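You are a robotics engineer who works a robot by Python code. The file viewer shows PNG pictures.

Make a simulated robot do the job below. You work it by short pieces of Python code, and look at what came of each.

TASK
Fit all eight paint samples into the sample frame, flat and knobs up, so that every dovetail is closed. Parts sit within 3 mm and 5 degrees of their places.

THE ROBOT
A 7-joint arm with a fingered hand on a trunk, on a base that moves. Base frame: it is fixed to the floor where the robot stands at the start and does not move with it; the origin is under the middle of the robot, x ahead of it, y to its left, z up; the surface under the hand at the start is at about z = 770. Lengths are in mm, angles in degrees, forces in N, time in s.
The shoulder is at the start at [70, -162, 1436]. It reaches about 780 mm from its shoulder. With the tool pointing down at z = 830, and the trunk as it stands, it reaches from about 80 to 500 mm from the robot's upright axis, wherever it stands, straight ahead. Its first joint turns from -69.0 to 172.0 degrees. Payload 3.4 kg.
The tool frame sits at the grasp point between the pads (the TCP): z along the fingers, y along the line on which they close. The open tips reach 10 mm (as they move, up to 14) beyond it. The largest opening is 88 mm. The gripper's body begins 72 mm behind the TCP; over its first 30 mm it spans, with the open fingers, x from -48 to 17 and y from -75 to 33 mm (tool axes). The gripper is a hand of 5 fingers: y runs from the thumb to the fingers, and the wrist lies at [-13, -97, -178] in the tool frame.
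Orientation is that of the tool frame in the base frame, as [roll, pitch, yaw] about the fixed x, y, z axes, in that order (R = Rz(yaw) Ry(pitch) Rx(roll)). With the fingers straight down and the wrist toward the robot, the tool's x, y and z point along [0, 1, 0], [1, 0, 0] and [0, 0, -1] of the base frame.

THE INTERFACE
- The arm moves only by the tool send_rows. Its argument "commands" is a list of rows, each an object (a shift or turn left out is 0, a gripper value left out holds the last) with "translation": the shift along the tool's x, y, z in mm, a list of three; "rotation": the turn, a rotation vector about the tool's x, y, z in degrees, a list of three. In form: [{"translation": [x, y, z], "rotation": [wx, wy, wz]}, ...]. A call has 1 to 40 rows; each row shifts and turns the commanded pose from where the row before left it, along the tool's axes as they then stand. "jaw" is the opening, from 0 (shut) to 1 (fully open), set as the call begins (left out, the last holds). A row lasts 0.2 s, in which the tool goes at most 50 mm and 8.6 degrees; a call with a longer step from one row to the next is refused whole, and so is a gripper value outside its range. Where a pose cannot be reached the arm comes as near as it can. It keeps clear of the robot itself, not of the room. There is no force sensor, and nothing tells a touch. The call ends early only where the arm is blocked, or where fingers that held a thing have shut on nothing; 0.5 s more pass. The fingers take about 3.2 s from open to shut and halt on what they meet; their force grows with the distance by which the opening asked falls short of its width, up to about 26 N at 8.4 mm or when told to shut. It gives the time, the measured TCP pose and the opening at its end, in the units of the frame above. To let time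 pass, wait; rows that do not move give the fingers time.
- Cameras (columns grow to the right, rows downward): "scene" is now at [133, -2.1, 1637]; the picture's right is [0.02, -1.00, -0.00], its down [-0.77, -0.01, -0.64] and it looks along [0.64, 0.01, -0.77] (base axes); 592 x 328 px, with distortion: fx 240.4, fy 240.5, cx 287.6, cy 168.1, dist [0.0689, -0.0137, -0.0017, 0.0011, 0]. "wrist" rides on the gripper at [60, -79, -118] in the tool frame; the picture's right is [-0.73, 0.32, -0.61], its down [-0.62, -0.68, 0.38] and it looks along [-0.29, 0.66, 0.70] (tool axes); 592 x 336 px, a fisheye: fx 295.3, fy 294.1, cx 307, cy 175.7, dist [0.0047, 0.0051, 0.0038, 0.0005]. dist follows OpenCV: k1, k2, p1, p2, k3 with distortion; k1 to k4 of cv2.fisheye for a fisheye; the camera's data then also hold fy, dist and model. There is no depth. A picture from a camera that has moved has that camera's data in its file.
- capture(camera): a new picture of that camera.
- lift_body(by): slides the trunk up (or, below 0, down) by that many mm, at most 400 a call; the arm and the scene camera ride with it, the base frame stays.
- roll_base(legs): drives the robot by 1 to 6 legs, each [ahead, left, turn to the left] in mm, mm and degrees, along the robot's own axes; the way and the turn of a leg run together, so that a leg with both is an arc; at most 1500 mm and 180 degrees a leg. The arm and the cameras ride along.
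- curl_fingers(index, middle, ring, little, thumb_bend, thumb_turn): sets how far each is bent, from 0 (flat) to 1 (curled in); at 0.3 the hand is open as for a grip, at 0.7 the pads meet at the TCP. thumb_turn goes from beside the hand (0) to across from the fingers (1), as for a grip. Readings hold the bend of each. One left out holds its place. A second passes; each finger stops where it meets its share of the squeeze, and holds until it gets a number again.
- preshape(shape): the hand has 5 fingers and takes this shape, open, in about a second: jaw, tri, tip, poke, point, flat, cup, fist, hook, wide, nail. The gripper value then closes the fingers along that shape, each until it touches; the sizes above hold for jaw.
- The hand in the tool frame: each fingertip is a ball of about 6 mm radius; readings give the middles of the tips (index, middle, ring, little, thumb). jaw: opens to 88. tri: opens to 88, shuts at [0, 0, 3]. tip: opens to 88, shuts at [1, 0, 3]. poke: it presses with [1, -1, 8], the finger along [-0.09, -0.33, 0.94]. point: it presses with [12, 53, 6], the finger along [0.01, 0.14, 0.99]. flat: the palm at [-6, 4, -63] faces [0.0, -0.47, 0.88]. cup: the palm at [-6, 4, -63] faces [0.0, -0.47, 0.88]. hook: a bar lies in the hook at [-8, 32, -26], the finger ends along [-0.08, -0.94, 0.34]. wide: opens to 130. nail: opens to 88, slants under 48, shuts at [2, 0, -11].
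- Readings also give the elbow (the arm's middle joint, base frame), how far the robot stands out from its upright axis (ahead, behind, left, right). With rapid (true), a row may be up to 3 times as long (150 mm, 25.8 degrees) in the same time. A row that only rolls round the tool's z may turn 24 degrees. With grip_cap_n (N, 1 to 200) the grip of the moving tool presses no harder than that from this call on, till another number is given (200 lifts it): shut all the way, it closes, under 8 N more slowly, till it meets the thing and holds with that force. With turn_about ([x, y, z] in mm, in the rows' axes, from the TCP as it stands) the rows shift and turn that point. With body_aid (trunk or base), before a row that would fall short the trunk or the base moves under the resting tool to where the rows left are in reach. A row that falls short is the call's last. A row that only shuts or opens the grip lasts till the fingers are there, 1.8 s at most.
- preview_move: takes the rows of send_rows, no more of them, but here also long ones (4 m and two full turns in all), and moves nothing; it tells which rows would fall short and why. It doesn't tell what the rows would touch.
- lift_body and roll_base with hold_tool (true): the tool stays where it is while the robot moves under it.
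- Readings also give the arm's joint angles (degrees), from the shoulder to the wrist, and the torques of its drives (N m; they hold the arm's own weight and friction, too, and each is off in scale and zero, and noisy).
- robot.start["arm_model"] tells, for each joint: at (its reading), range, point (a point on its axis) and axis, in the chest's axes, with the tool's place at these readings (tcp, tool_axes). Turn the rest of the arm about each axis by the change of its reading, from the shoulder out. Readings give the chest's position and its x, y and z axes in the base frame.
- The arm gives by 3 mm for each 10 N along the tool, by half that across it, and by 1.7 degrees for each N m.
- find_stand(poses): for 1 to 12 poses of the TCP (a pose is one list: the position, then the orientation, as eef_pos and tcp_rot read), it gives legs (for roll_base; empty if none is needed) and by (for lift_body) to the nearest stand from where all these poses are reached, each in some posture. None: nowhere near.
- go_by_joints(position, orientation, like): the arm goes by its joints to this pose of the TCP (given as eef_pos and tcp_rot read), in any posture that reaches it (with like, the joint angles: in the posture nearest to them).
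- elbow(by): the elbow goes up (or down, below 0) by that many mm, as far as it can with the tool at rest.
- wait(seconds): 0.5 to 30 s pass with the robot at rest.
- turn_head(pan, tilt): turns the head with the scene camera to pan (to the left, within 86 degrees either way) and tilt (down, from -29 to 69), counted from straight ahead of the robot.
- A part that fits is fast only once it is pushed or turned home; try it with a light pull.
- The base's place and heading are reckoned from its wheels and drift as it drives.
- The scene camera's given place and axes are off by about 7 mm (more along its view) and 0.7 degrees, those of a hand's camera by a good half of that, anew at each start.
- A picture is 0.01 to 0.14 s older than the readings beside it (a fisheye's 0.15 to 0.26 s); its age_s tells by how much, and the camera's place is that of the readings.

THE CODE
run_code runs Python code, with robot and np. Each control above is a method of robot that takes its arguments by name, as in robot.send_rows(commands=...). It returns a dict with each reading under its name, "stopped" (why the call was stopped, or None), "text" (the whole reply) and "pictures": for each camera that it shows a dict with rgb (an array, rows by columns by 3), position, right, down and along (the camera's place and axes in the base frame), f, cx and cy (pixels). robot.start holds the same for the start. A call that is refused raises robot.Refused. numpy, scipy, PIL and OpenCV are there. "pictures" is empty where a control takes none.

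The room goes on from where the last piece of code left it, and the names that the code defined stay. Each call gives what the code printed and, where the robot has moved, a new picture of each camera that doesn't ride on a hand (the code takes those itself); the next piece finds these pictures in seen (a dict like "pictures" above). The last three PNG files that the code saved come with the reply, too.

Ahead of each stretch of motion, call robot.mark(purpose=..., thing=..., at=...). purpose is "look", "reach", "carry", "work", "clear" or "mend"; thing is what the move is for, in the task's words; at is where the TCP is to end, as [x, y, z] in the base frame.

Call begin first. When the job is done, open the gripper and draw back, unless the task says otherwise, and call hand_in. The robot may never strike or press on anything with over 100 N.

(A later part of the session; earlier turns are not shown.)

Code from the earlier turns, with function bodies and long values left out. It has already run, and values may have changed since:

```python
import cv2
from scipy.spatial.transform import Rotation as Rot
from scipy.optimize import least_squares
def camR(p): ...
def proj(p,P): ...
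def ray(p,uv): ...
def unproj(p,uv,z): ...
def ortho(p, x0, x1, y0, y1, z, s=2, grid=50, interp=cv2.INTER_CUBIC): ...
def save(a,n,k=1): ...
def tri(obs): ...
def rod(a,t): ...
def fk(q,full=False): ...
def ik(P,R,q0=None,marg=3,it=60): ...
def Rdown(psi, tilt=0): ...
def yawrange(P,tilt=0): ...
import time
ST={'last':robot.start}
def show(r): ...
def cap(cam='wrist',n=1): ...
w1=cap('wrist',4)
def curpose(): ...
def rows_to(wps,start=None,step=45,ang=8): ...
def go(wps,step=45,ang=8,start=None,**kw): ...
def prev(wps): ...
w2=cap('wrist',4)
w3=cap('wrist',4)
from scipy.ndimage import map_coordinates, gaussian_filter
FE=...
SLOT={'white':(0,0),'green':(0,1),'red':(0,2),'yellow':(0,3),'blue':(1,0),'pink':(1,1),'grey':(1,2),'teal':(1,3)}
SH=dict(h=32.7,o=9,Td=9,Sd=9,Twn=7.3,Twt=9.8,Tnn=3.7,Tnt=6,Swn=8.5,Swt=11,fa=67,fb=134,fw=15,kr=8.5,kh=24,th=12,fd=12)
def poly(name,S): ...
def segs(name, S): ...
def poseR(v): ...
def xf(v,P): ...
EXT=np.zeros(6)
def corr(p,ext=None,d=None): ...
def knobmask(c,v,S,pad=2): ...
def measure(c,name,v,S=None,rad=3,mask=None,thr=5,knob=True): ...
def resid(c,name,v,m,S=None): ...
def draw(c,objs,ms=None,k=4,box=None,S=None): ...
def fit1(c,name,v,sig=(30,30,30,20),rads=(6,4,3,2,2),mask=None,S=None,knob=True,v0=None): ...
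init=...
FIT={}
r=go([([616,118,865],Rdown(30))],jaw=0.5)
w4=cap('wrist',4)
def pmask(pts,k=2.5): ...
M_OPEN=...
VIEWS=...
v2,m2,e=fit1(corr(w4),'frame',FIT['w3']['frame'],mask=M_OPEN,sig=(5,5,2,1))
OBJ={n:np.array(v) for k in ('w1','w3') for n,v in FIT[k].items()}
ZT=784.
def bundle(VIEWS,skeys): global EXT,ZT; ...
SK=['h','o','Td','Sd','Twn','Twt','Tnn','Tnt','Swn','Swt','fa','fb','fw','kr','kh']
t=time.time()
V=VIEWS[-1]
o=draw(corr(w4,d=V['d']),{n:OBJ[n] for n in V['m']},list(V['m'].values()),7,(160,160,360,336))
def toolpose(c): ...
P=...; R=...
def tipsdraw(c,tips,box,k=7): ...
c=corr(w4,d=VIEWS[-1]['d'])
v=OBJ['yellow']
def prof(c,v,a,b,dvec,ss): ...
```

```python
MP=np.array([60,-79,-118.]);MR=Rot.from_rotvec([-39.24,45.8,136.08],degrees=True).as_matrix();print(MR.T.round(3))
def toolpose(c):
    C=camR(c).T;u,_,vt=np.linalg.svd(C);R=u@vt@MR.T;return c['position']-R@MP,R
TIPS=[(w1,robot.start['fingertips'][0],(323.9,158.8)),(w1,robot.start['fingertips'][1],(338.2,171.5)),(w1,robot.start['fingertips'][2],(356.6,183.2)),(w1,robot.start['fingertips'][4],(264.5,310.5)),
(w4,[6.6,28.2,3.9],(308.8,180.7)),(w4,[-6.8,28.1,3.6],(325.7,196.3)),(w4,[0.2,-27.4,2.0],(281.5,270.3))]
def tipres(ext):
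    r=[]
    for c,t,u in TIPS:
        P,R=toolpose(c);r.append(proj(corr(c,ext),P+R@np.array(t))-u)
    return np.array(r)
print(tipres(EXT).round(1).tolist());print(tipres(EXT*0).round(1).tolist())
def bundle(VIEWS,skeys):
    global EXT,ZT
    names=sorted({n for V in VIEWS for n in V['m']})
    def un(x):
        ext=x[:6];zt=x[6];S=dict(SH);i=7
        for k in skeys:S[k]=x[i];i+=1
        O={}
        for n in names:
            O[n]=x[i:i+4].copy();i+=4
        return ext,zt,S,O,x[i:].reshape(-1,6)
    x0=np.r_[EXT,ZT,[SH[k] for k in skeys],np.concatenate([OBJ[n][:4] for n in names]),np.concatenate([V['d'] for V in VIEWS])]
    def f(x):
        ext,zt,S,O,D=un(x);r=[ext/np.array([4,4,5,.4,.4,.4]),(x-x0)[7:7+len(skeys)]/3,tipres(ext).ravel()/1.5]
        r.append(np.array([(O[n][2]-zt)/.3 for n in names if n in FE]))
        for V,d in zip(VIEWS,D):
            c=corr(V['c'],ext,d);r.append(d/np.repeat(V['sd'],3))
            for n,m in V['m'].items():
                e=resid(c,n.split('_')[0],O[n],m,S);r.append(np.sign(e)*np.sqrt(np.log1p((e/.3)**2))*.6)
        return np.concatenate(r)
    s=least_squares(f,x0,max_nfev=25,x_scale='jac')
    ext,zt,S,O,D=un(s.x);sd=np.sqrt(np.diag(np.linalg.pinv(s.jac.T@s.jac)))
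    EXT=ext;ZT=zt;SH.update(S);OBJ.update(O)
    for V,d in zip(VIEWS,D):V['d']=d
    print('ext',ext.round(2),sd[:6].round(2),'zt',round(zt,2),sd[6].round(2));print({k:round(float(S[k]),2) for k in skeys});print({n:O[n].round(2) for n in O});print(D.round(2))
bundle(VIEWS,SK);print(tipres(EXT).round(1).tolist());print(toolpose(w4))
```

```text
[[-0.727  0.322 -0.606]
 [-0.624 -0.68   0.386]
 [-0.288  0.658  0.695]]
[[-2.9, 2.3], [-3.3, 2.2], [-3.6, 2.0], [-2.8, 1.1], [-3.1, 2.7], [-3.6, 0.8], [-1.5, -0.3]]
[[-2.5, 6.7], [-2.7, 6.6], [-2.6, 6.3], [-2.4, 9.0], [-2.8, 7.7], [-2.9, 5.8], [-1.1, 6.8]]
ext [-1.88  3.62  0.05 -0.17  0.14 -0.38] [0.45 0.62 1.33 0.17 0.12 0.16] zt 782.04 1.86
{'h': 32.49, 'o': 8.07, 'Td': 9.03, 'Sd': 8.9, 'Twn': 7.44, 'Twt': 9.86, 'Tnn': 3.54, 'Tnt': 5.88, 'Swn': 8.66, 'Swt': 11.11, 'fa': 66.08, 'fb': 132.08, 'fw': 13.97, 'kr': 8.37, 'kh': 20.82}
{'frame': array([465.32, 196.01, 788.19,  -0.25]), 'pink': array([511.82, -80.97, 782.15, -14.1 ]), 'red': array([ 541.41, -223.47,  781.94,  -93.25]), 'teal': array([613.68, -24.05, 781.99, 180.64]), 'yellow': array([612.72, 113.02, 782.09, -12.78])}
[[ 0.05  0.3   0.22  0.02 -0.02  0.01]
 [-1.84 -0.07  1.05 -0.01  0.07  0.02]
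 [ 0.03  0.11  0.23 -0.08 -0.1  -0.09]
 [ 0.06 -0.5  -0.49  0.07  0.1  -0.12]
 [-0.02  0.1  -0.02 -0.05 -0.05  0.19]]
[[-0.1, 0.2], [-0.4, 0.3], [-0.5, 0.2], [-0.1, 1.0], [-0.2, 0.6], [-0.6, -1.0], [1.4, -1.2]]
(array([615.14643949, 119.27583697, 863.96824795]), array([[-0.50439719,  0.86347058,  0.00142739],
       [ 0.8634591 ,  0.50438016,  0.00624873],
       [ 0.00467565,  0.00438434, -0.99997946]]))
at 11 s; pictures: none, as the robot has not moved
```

```python
def curpose():
    return toolpose(robot.capture(camera='wrist')['pictures']['wrist'])
def grasp_pose(v,psi,dz=13.3):
    R=Rdown(psi);return np.array([v[0],v[1],v[2]+dz])-1.3*R[:,1],R
def info(c):
    P,R=toolpose(c);print('tool',P.round(2),Rot.from_matrix(R).as_euler('xyz',degrees=True).round(2))
G=grasp_pose(OBJ['yellow'],30)
r=go([(G[0]+[0,0,25],G[1],25),(G[0],G[1],13)],jaw=0.4);print(G[0],r['fingertips'])
w5=cap('wrist',4);info(w5)
save(draw(corr(w5),{'yellow':OBJ['yellow']},k=5,box=(160,110,420,336)),'a.png')
```

```text
{'stopped': None, 't': 12.6, 'eef_pos': [612.0, 113.5, 795.4], 'tcp_rot': [-179.9, -0.1, 120.1], 'finger_gap': 34.4, 'joint angles': [46.6, 26.8, -63.8, 80.3, 40.4, -51.2, 19.9], 'robot x, y, heading': [51.5, 167.2, 0.2], 'chest position': [49.2, 164.8, 1196.1]}
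[611.59059117 112.3722163  795.38805975] [[7.6, 23.3, 3.1], [-7.1, 24.1, 3.8], [-21.6, -6.5, -46.5], [-30.5, -7.5, -51.9], [-0.6, -24.0, 3.3]]
tool [611.18 113.31 795.57] [-179.8     0.04  119.91]
at 13 s; pictures: scene, a.png
```

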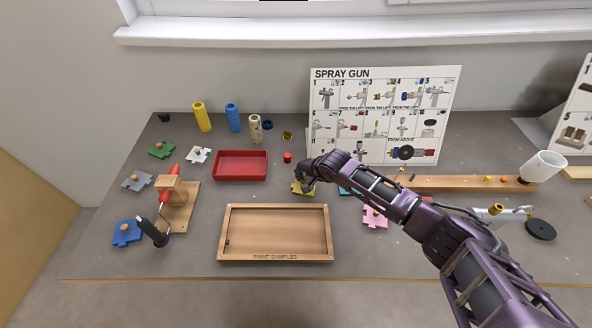

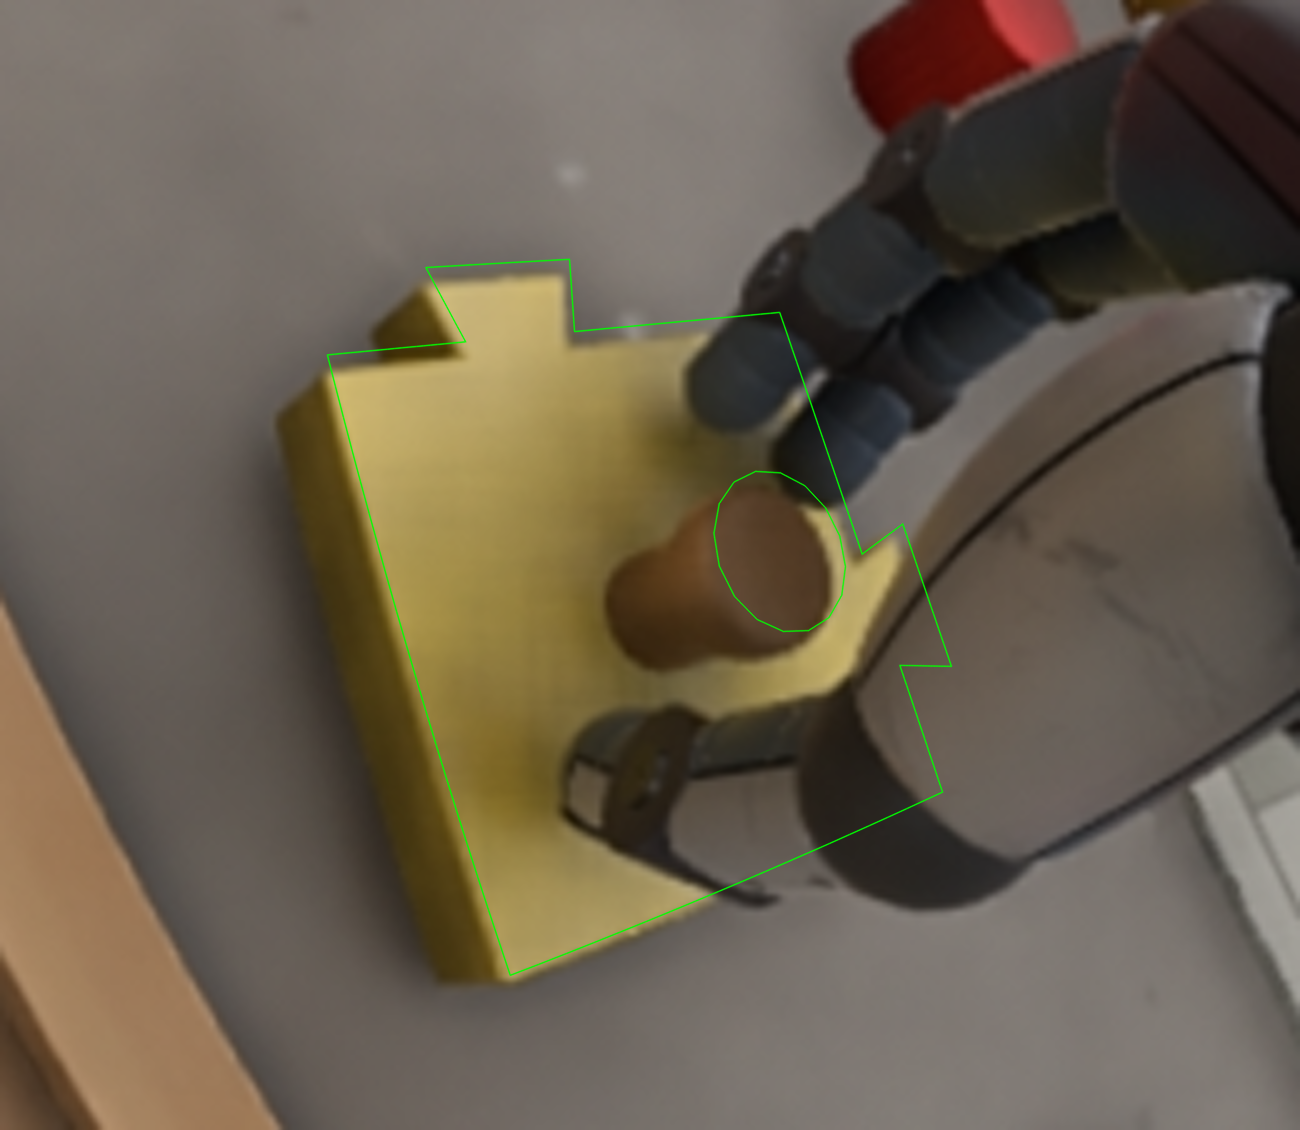

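```python
def handmask(c,tips=None):
    tips=np.array(tips if tips is not None else ST['last']['fingertips']);P,R=toolpose(c);u=proj(corr(c),P+tips@R.T)
    m=pmask([(328,240),(342,208),(365,182),(345,135),(385,105),(405,100),(592,140),(592,336),(420,336),(395,280),(350,298),(325,290)],1)
    an=np.arange(12)*np.pi/6;ci=np.c_[np.cos(an),np.sin(an)]
    def hull(*cs): cv2.fillConvexPoly(m,cv2.convexHull(np.round(np.concatenate([np.array(a)+r*ci for a,r in cs])).astype(np.int32)),1)
    hull((u[0],13),(u[1],13),(u[0]+[14,-22],13),((355,148),22),((375,165),15))
    hull((u[4]+[0,3],17),(u[4]+[28,10],20),((345,262),32))
    return m
def intool(c,v):
    P,R=toolpose(c);return R.T@(np.array(v[:3])-P),R.T@poseR(v)
mk=handmask(w5)
v,m,e=fit1(corr(w5),'yellow',OBJ['yellow'],mask=mk);print(v.round(2),e,intool(w5,v)[0].round(2))
v6,m,e=fit1(corr(w5),'yellow',np.r_[v,0,0],sig=(30,30,30,20,10,10),mask=mk,rads=(2,2),knob=False);print(v6.round(2),e,intool(w5,v6)[0].round(2))
vf,mf,e=fit1(corr(w5),'frame',OBJ['frame'],mask=mk,sig=(5,5,2,1));print(vf.round(2),e)
def dm(c,mk):
    c=dict(c);c['rgb']=c['rgb'].copy();c['rgb'][mk>0]//=2;return c
save(draw(dm(corr(w5),mk),{'yellow':v,'frame':vf},[m,mf],k=3.5,box=(0,0,420,336)),'a.png')
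VIEWS.append(dict(c=w5,mask=mk,d=np.zeros(6),sd=(1,.15),m={'yellow':measure(corr(w5),'yellow',v,rad=2,mask=mk),'frame':mf}))
bundle(VIEWS,SK)
```

```text
[612.78 111.92 779.56 -13.07] 0.12414717817952575 [-1.99  0.75 16.01]
[612.72 111.92 779.56 -13.03   0.15   0.21] 0.09638885266196556 [-1.95  0.7  16.  ]
[466.02 196.   783.3   -0.27] 0.04444498614409495
ext [-2.05  3.5   0.15 -0.22  0.19 -0.42] [0.43 0.6  1.32 0.16 0.11 0.15] zt 780.64 1.55
{'h': 32.56, 'o': 8.09, 'Td': 9.06, 'Sd': 8.92, 'Twn': 7.32, 'Twt': 9.81, 'Tnn': 3.54, 'Tnt': 5.9, 'Swn': 8.68, 'Swt': 11.14, 'fa': 66.49, 'fb': 132.75, 'fw': 13.95, 'kr': 8.38, 'kh': 20.76}
{'frame': array([465.61, 196.26, 785.65,  -0.25]), 'pink': array([512.14, -81.53, 780.74, -14.14]), 'red': array([ 541.71, -224.41,  780.56,  -93.27]), 'teal': array([614.25, -24.57, 780.58, 180.6 ]), 'yellow': array([613.31, 112.67, 780.68, -12.88])}
[[ 0.15  0.11  0.09  0.   -0.03 -0.01]
 [-1.93 -1.07  1.01  0.02  0.05  0.  ]
 [-0.18  0.05  0.26 -0.09 -0.08 -0.09]
 [-0.35 -0.63 -0.95  0.05  0.08 -0.12]
 [ 0.35 -0.07 -1.09 -0.06 -0.05  0.18]
 [ 0.16  0.61  1.62  0.04  0.01  0.04]]
at 13 s; pictures: a.png
```

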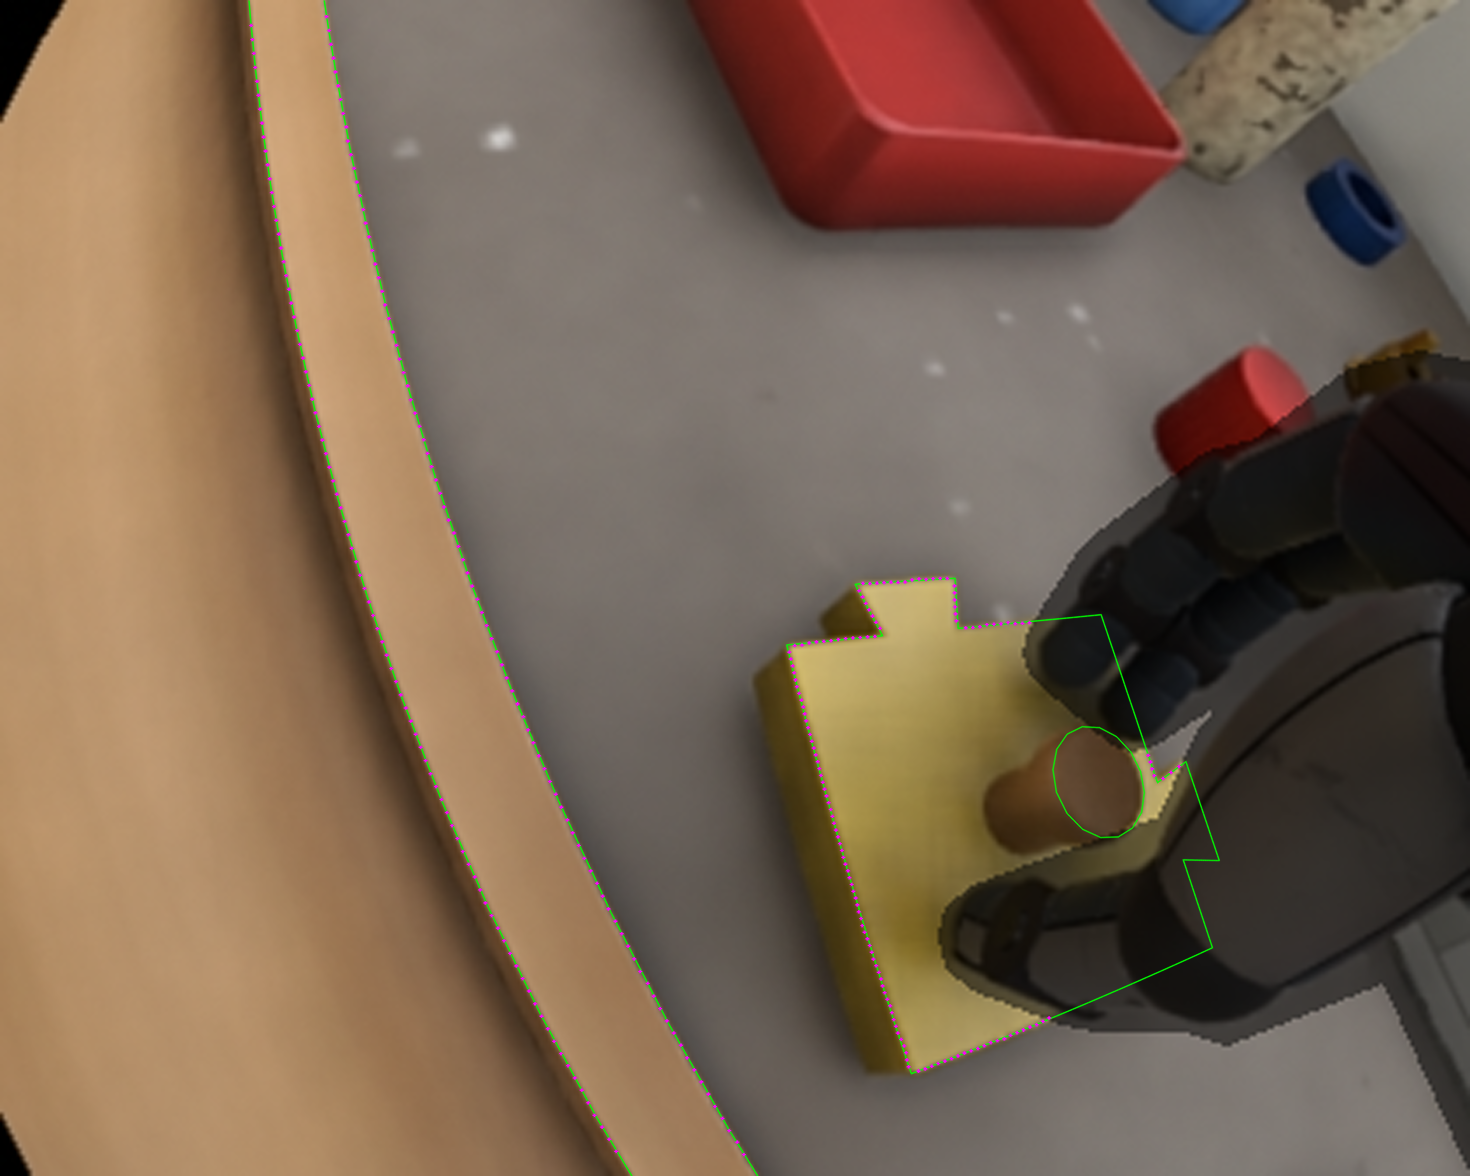

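```python
Z={'translation':[0,0,0],'rotation':[0,0,0]}
r=robot.send_rows(commands=[{'translation':[-1.8,-0.5,2.5],'rotation':[0,0,0]}]+[Z]*5,jaw=0,grip_cap_n=12);show(r);print(r['fingertips'],r['bend'])
w6=cap('wrist',4);info(w6);mk=handmask(w6)
v6,m,e=fit1(corr(w6),'yellow',np.r_[v,0,0],sig=(30,30,30,20,10,10),mask=mk,knob=False);print(v6.round(2),e,intool(w6,v6)[0].round(2))
save(draw(corr(w6),{'yellow':v6},[m],k=5,box=(160,110,420,336)),'a.png')
```

```text
{'stopped': None, 't': 14.3, 'eef_pos': [612.3, 112.2, 794.7], 'tcp_rot': [-180.0, 0.0, 120.1], 'finger_gap': 9.5, 'joint angles': [46.5, 26.9, -63.8, 80.0, 40.5, -50.9, 19.6], 'robot x, y, heading': [51.5, 167.2, 0.2], 'chest position': [48.8, 164.7, 1196.1]}
[[6.9, 10.8, 3.5], [-7.1, 8.0, 2.9], [-21.4, -6.4, -46.5], [-30.5, -6.9, -52.8], [0.1, -10.6, 2.0]] [0.67, 0.68, 0.96, 0.97, 0.65, 1.0]
tool [611.27 111.42 793.62] [-179.84    0.04  120.02]
[612.68 111.6  780.57 -12.62   0.76   0.82] 0.1307938648795075 [-0.54  1.35 13.05]
at 14 s; pictures: scene, a.png
```

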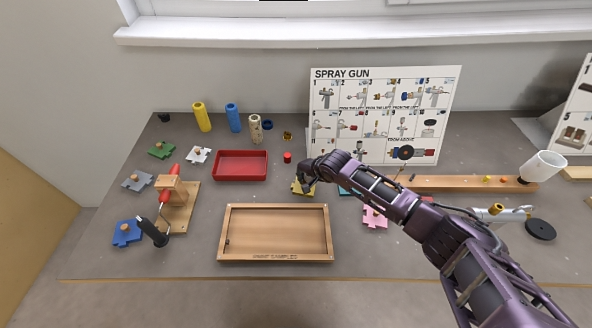

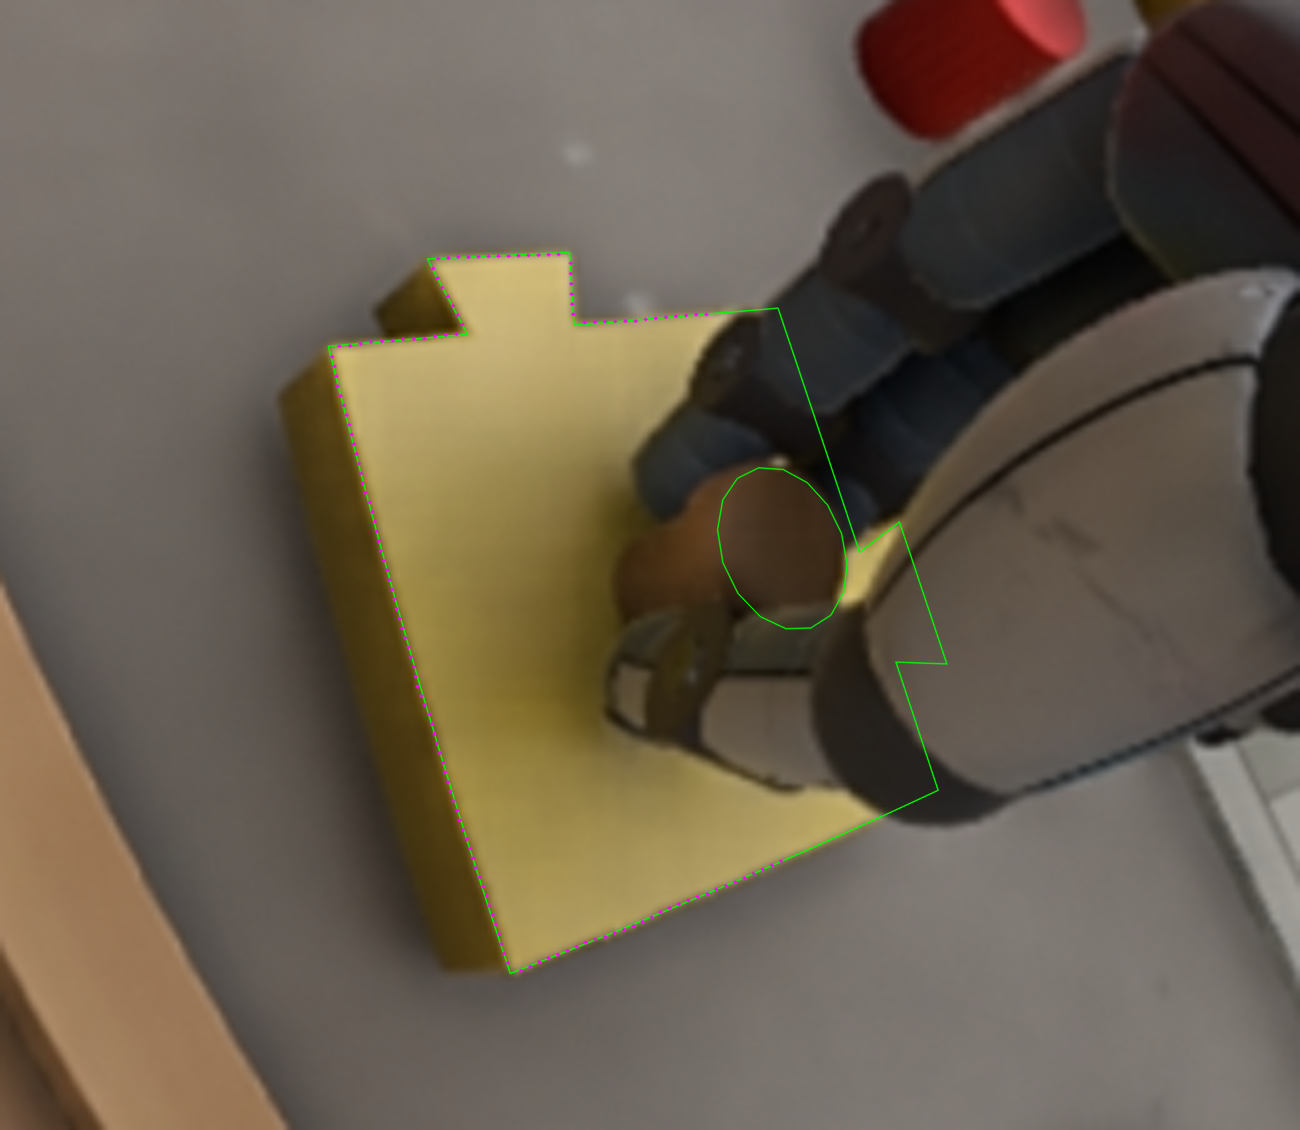

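```python
PITCH=66.1
def slotpose(name,vf):
    r_,c_=SLOT[name];return np.r_[xf(vf,np.array([(r_-.5)*PITCH,(1.5-c_)*PITCH,0])),vf[3:]]
def tool_for(vp,H):
    R=poseR(vp)@H[1].T;return np.array(vp[:3])-R@H[0],R
def held_pose(c,H):
    P,R=toolpose(c);Rp=R@H[1];z=Rp[:,2];ax=np.cross([0,0,1],z);rv=ax/(np.linalg.norm(ax)+1e-12)*np.degrees(np.arccos(np.clip(z[2],-1,1)))
    Ry=Rot.from_rotvec(rv,degrees=True).as_matrix().T@Rp
    return np.r_[P+R@H[0],np.degrees(np.arctan2(Ry[1,0],Ry[0,0])),rv[:2]]
def psi_of(R): return np.degrees(np.arctan2(R[1,1],R[0,1]))
def arc(A,B,ztop,via=None,step=32,ang=11,up=20,down=15,dpsi=None):
    # flowing path: straight up, rounded over, straight down; yaw turned on the way
    (P0,Ra),(P1,Rb)=A,B
    pts=[P0,np.r_[P0[:2],max(ztop,P0[2])]]+[np.array(v,float) for v in (via or [])]+[np.r_[P1[:2],max(ztop,P1[2])],P1]
    pts=[p for i,p in enumerate(pts) if i==0 or np.linalg.norm(p-pts[i-1])>1e-3]
    path=[pts[0]]
    for i in range(1,len(pts)-1):
        a,b,c=pts[i-1],pts[i],pts[i+1];la,lc=np.linalg.norm(b-a),np.linalg.norm(c-b)
        ra=min(45,max(la-up,la*.3) if i==1 else la/2);rc=min(45,max(lc-down,lc*.3) if i==len(pts)-2 else lc/2)
        s,e=b+(a-b)/la*ra,b+(c-b)/lc*rc
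        path+=[(1-t)**2*s+2*t*(1-t)*b+t*t*e for t in np.linspace(0,1,12)]
    path=np.array(path+[pts[-1]]);cl=np.r_[0,np.cumsum(np.linalg.norm(np.diff(path,axis=0),axis=1))];L=cl[-1]
    dp=psi_of(Rb)-psi_of(Ra) if dpsi is None else dpsi
    rest=Rot.from_matrix((Rot.from_euler('z',dp,degrees=True).as_matrix()@Ra).T@Rb).as_rotvec()
    u0=up if ztop>P0[2]+1 else 0;d0=down if ztop>P1[2]+1 else 0
    ss=np.linspace(0,L,400);fr=np.clip((ss-u0)/max(L-u0-d0,1),0,1)
    sp=np.minimum(step,np.minimum(11+.6*ss,9+.6*(L-ss)))
    cost=np.r_[0,np.cumsum(np.maximum(np.diff(ss)/sp[1:],np.diff(fr)*np.hypot(dp,np.degrees(np.linalg.norm(rest)))/7.8))]
    n=int(np.ceil(cost[-1]));wp=[]
    for k in range(1,n+1):
        s=np.interp(k/n*cost[-1],cost,ss);f=np.interp(s,ss,fr)
        wp.append((np.array([np.interp(s,cl,path[:,j]) for j in range(3)]),Rot.from_euler('z',dp*f,degrees=True).as_matrix()@Ra@Rot.from_rotvec(rest*f).as_matrix(),50))
    return wp
H=intool(w6,v6)
tg=slotpose('yellow',OBJ['frame'])+[0,0,22,0]
B=tool_for(tg,H);print(B[0],psi_of(B[1]))
robot.mark(purpose='carry',thing='yellow paint sample',at=[float(x) for x in B[0]-[0,0,22]])
wp=arc(curpose(),B,835);print(len(wp))
r=go(wp,ang=8.5);print(r['fingertips'])
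w7=cap('wrist',4);info(w7);mk=handmask(w7)
v7,m,e=fit1(corr(w7),'yellow',held_pose(w7,H),sig=(30,30,30,20,10,10),mask=mk,knob=False);print(v7.round(2),e,intool(w7,v7)[0].round(2))
vf,mf,e=fit1(corr(w7),'frame',OBJ['frame'],mask=mk,sig=(5,5,2,1));print(vf.round(2),e)
save(draw(corr(w7),{'yellow':v7,'frame':vf},[m,mf],k=4,box=(100,0,450,336)),'a.png')
```

```text
[430.56472733  96.90379441 820.68111162] 42.37854250723134
9
{'stopped': None, 't': 16.6, 'eef_pos': [431.8, 98.5, 821.9], 'tcp_rot': [179.8, 0.8, 132.3], 'finger_gap': 8.6, 'joint angles': [32.2, 47.6, -66.1, 124.9, 29.3, -59.3, 30.3], 'robot x, y, heading': [51.5, 167.2, 0.2], 'chest position': [49.6, 163.4, 1196.6]}
[[7.5, 9.0, 3.2], [-7.1, 8.0, 2.9], [-21.5, -3.8, -54.5], [-31.4, -5.4, -58.9], [0.3, -9.9, 2.1]]
tool [431.96  98.31 821.16] [179.86   0.81 132.21]
[434.03  99.41 808.15  -0.8   -0.68   1.4 ] 0.15026976791130717 [-0.39  2.24 13.03]
[467.26 196.11 787.08  -0.31] 0.1067445143193261
at 17 s; pictures: scene, a.png
```

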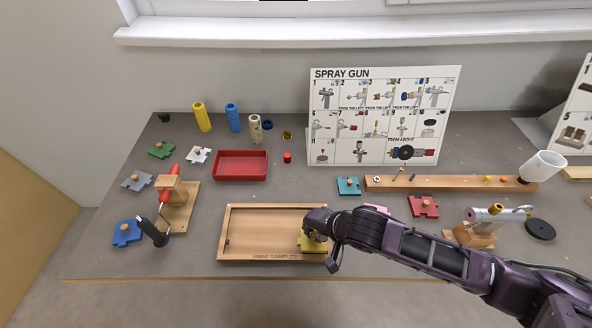

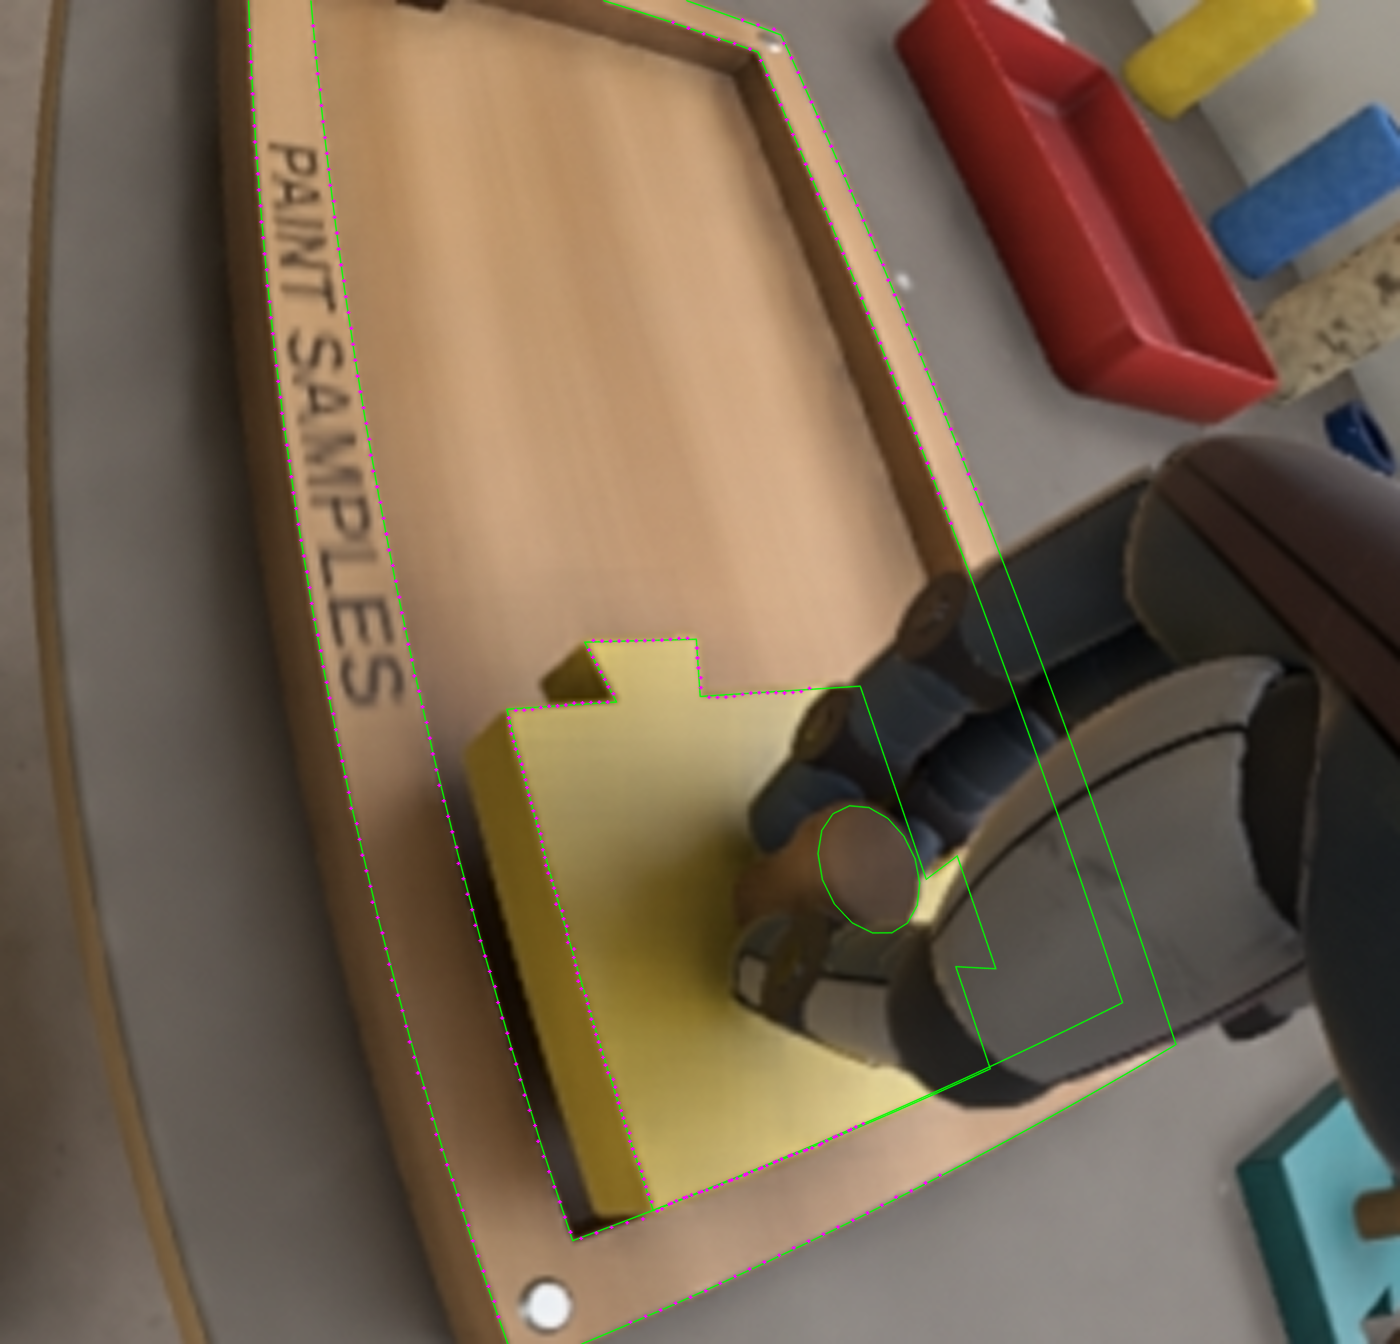

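```python
def silmask(c,name,v,pad=3,body=True):
    m=knobmask(c,v,SH,1)
    if body:
        P=poly(name,SH);Q=P-[0,0,SH['th']]
        for a,b,a2,b2 in zip(P,np.roll(P,-1,0),Q,np.roll(Q,-1,0)):
            t=np.linspace(0,1,6)[:,None]
            cv2.fillPoly(m,[np.round(proj(c,xf(v,np.r_[a+t*(b-a),b2+t*(a2-b2)]))).astype(np.int32)],1)
        cv2.fillPoly(m,[np.round(proj(c,xf(v,P))).astype(np.int32)],1)
    return cv2.dilate(m,np.ones((2*pad+1,2*pad+1),np.uint8))
PLACED={}   # name -> offset (dx,dy,dyaw) from its slot, in frame axes
DZP=0.
def slot_local(name,off=(0,0,0),dz=0):
    r_,c_=SLOT[name];return np.array([(r_-.5)*PITCH+off[0],(1.5-c_)*PITCH+off[1],dz,off[2]])
def compose(vf,l): return np.r_[xf(vf,np.array(l[:3])),vf[3]+l[3],vf[4:]]
def scene_fit(c,held=None,H=None,vf0=None,tips=None,ps=.7,pic='a.png',box=(60,0,460,336),rads=(6,4,3,2,2),k=3.6):
    cc=corr(c);hm=handmask(c,tips);out={};ms=[];objs={}
    mk=hm.copy()
    if held:
        vh,m,e=fit1(cc,held,held_pose(c,H),sig=(5,5,5,10,.7,.7),mask=hm,knob=False,rads=(4,3,2,2));ms.append(m);objs[held]=vh
        out['vh']=vh;out['H']=intool(c,vh);mk|=silmask(cc,held,vh)
        print('held',vh.round(2),'n',len(m),'e',round(e,2),'intool',out['H'][0].round(2))
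    names=[n for n in PLACED if n!=held]
    vf0=np.array(OBJ['frame'] if vf0 is None else vf0)[:4]
    x0=np.r_[vf0,0,0,DZP,np.array([PLACED[n] for n in names]).ravel()];sig=np.r_[10,10,2,1,.3,.3,.2,[ps,ps,ps*1.5]*len(names)]
    x=x0.copy()
    def poses(x): return {'frame':x[:6],**{n:compose(x[:6],slot_local(n,x[7+3*i:10+3*i],x[6])) for i,n in enumerate(names)}}
    for rad in rads:
        O=poses(x);m2=mk.copy()
        for n in names:m2|=silmask(cc,n,O[n],2,False)
        M={n:measure(cc,n,O[n],rad=rad,mask=m2,knob=False) for n in O}
        def f(x):
            O=poses(x);e=np.concatenate([resid(cc,n,O[n],M[n]) for n in O]);s=.3*max(1,rad-1)
            return np.r_[np.sign(e)*np.sqrt(np.log1p((e/s)**2))*.6,(x-x0)/sig]
        x=least_squares(f,x,max_nfev=20).x
    O=poses(x);objs.update(O);ms+=list(M.values());out['vf']=x[:6];out['off']={n:x[7+3*i:10+3*i] for i,n in enumerate(names)};out['O']=O
    print('frame',x[:7].round(2),{n:(len(M[n]),round(float(np.median(np.abs(resid(cc,n,O[n],M[n])))),2) if len(M[n]) else None) for n in O})
    print('placed',{n:o.round(2) for n,o in out['off'].items()})
    if held:
        Rf=poseR(x[:6]);b=Rf.T@(xf(vh,np.array([0,0,-SH['th']]))-x[:3])-slot_local(held)[:3]
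        out['err']=np.r_[b,(vh[3]-x[3]+180)%360-180,vh[4:]-x[4:6]];print('bottom rel slot (z over rim), yaw, tilt',out['err'].round(2))
    if pic: save(draw(cc,objs,ms,k=k,box=box),pic)
    return out
PITCH=66.2
F=scene_fit(w7,'yellow',H)
```

```text
held [434.06  99.41 808.12  -0.77  -0.62   1.34] n 141 e 0.15 intool [-0.41  2.26 13.05]
frame [467.36 196.16 786.93  -0.3    0.02  -0.07   0.  ] {'frame': (257, 0.09)}
placed {}
bottom rel slot (z over rim), yaw, tilt [ 0.05  2.24  9.27 -0.46 -0.64  1.41]
at 17 s; pictures: a.png
```

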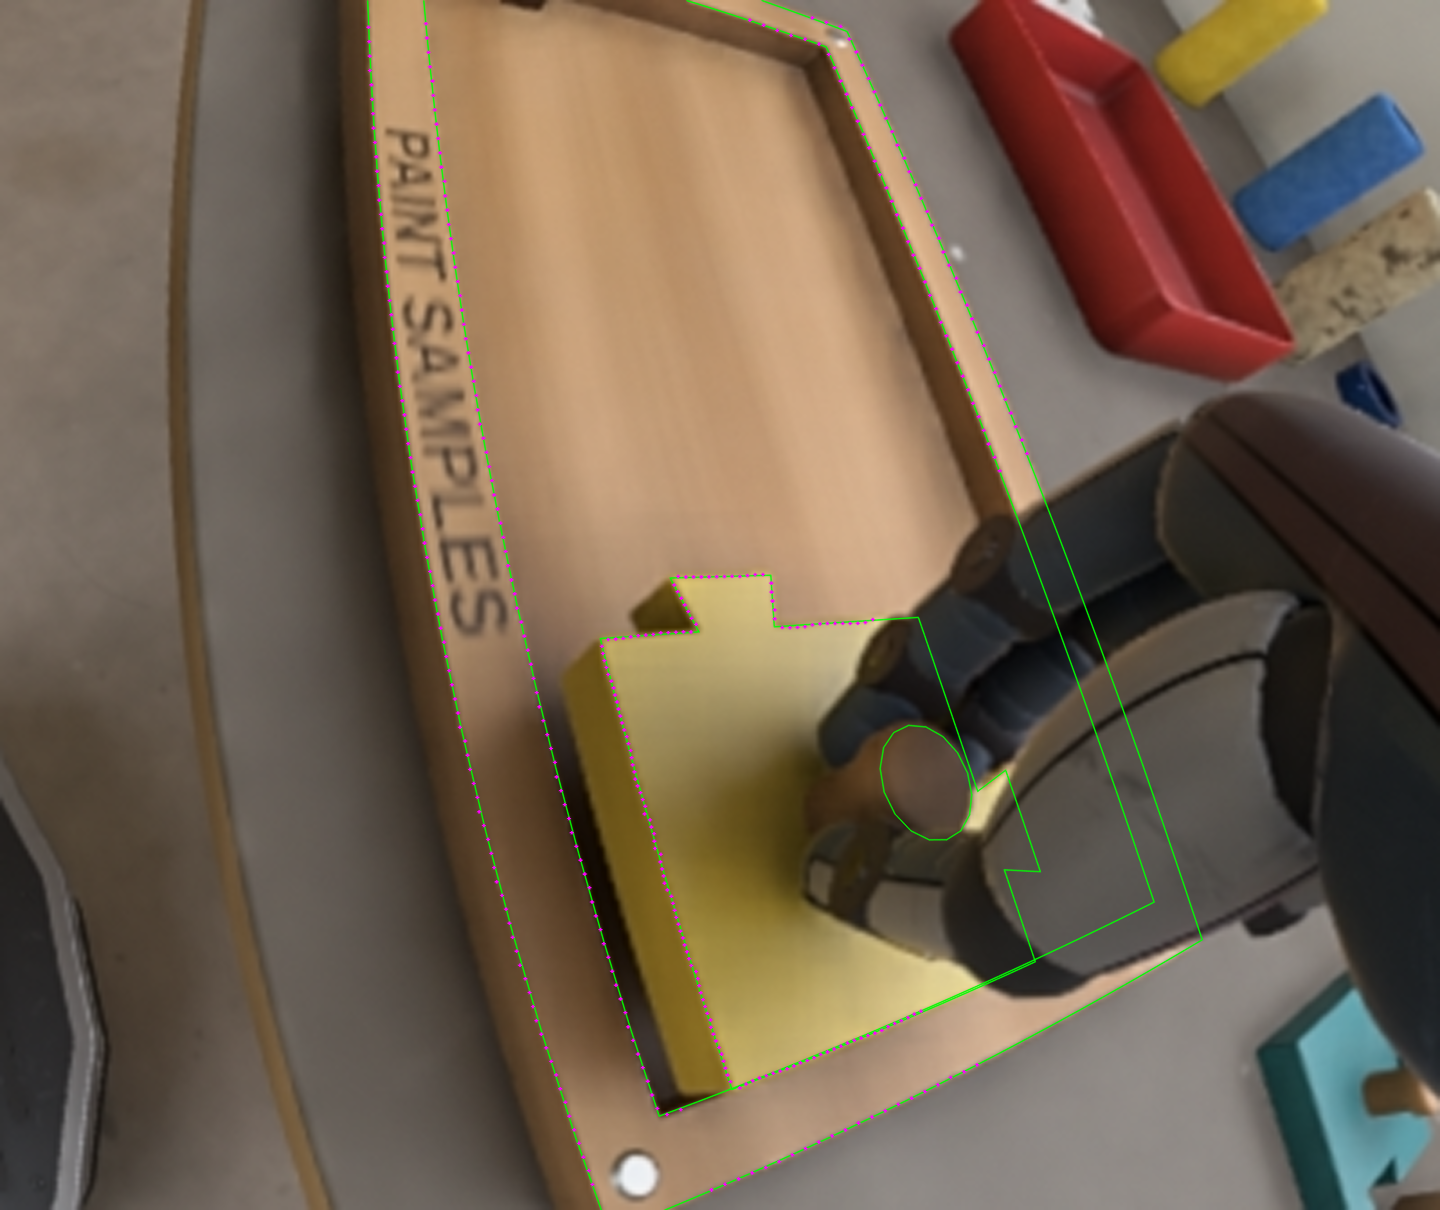

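```python
def steer(c,F,name,pts,tk=.6,step=6,yaw=0,**kw):
    wp=[]
    for (dx,dy,z) in pts:
        v=compose(F['vf'],slot_local(name,(dx,dy,yaw),z+SH['th']));v[4:]+=(1-tk)*F['err'][4:]
        v[:3]+=poseR(v)@[0,0,SH['th']]-poseR(F['vf'])@[0,0,SH['th']]
        wp.append((*tool_for(v,F['H']),step))
    return go(wp,start=toolpose(c),**kw)
steer(w7,F,'yellow',[(.7,1,3.5),(.6,.7,-8)])
c=cap('wrist',4);info(c);F=scene_fit(c,'yellow',F['H'],F['vf'])
```

```text
{'stopped': None, 't': 17.7, 'eef_pos': [430.8, 97.3, 804.7], 'tcp_rot': [179.0, 1.3, 132.7], 'finger_gap': 8.6, 'joint angles': [30.0, 47.5, -66.7, 122.6, 26.6, -55.8, 29.4], 'robot x, y, heading': [51.5, 167.1, 0.2], 'chest position': [49.5, 163.4, 1196.5]}
tool [430.71  96.66 803.14] [179.19   1.41 132.68]
held [432.56  97.69 790.7   -0.35  -0.67  -0.01] n 143 e 0.18 intool [-0.19  1.88 12.47]
frame [466.08 196.28 786.73  -0.26  -0.08  -0.1    0.  ] {'frame': (213, 0.07)}
placed {}
bottom rel slot (z over rim), yaw, tilt [ 0.02  0.43 -8.11 -0.08 -0.59  0.09]
at 18 s; pictures: scene, a.png
```

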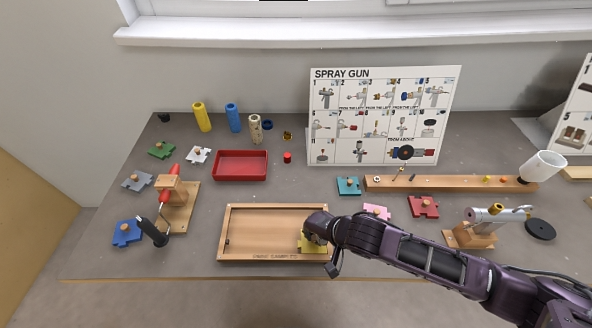

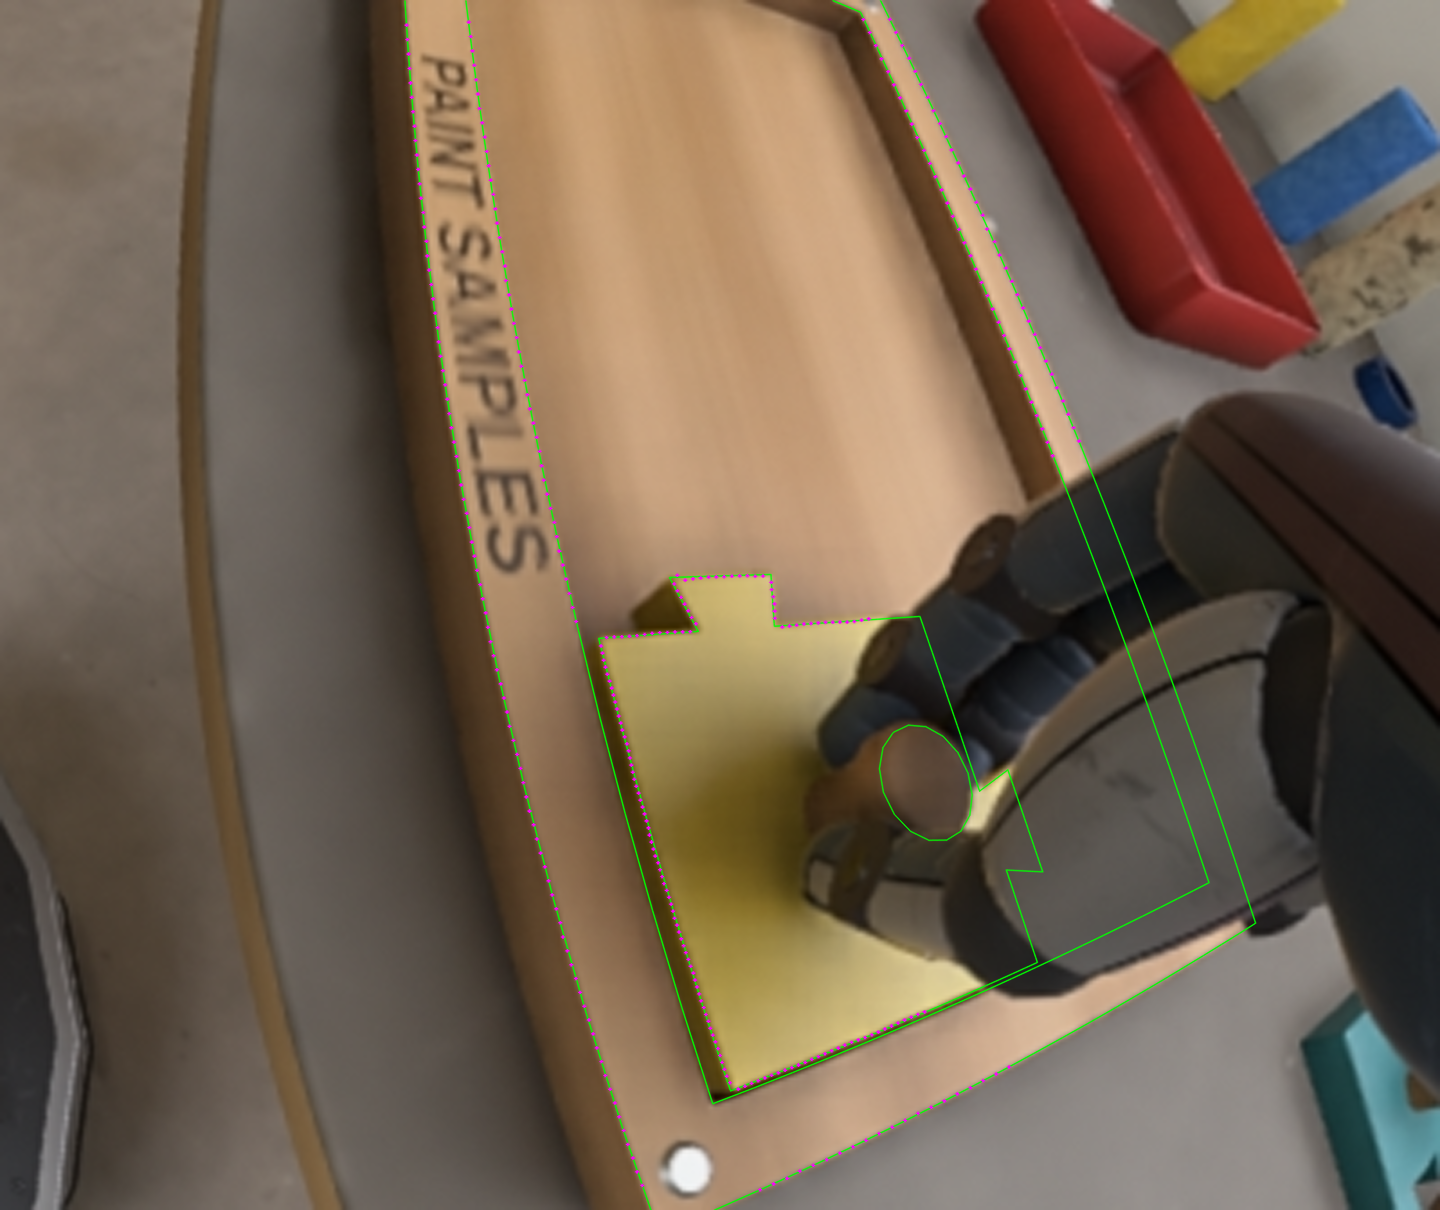

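```python
steer(c,F,'yellow',[(0,0.1,-12)],tk=0)
c=cap('wrist',4);info(c);F=scene_fit(c,'yellow',F['H'],F['vf']);print(ST['last']['fingertips'])
robot.mark(purpose='clear',thing='yellow paint sample',at=[431,97,850])
r=robot.send_rows(commands=[Z],jaw=0.38);show(r);print(r['fingertips'])
PLACED['yellow']=np.zeros(3)
c=cap('wrist',4);F2=scene_fit(c,vf0=F['vf'],pic='b.png')
```

```text
{'stopped': None, 't': 18.3, 'eef_pos': [431.5, 96.7, 801.9], 'tcp_rot': [178.9, 1.4, 132.7], 'finger_gap': 8.7, 'joint angles': [29.9, 47.4, -66.7, 122.2, 26.4, -55.4, 29.3], 'robot x, y, heading': [51.5, 167.1, 0.2], 'chest position': [49.9, 163.8, 1196.0]}
tool [431.16  95.39 801.59] [179.05   1.37 132.6 ]
held [432.86  96.41 789.71  -0.4   -0.27   0.15] n 143 e 0.15 intool [-0.11  1.75 11.91]
frame [466.93 194.57 786.89  -0.36   0.01  -0.11   0.  ] {'frame': (213, 0.06)}
placed {}
bottom rel slot (z over rim), yaw, tilt [-0.4   0.87 -9.09 -0.04 -0.28  0.26]
[[7.5, 9.0, 3.2], [-7.1, 8.0, 2.9], [-21.5, -3.8, -54.5], [-31.4, -5.4, -58.9], [0.3, -9.9, 2.1]]
{'stopped': None, 't': 19.8, 'eef_pos': [432.1, 98.3, 802.6], 'tcp_rot': [179.0, 1.3, 132.7], 'finger_gap': 38.8, 'joint angles': [30.0, 47.2, -66.7, 122.1, 26.5, -55.5, 29.3], 'robot x, y, heading': [51.5, 167.2, 0.2], 'chest position': [48.3, 164.0, 1197.0]}
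[[6.9, 23.2, 2.6], [-7.2, 23.1, 3.4], [-20.9, -5.4, -47.6], [-30.9, -7.3, -53.8], [0.2, -27.3, 1.8]]
frame [466.45 196.82 789.02  -0.25  -0.22   0.49   0.32] {'frame': (255, 0.15), 'yellow': (130, 0.14)}
placed {'yellow': array([ 0.6 , -0.24, -0.38])}
at 20 s; pictures: scene, a.png, b.png
```

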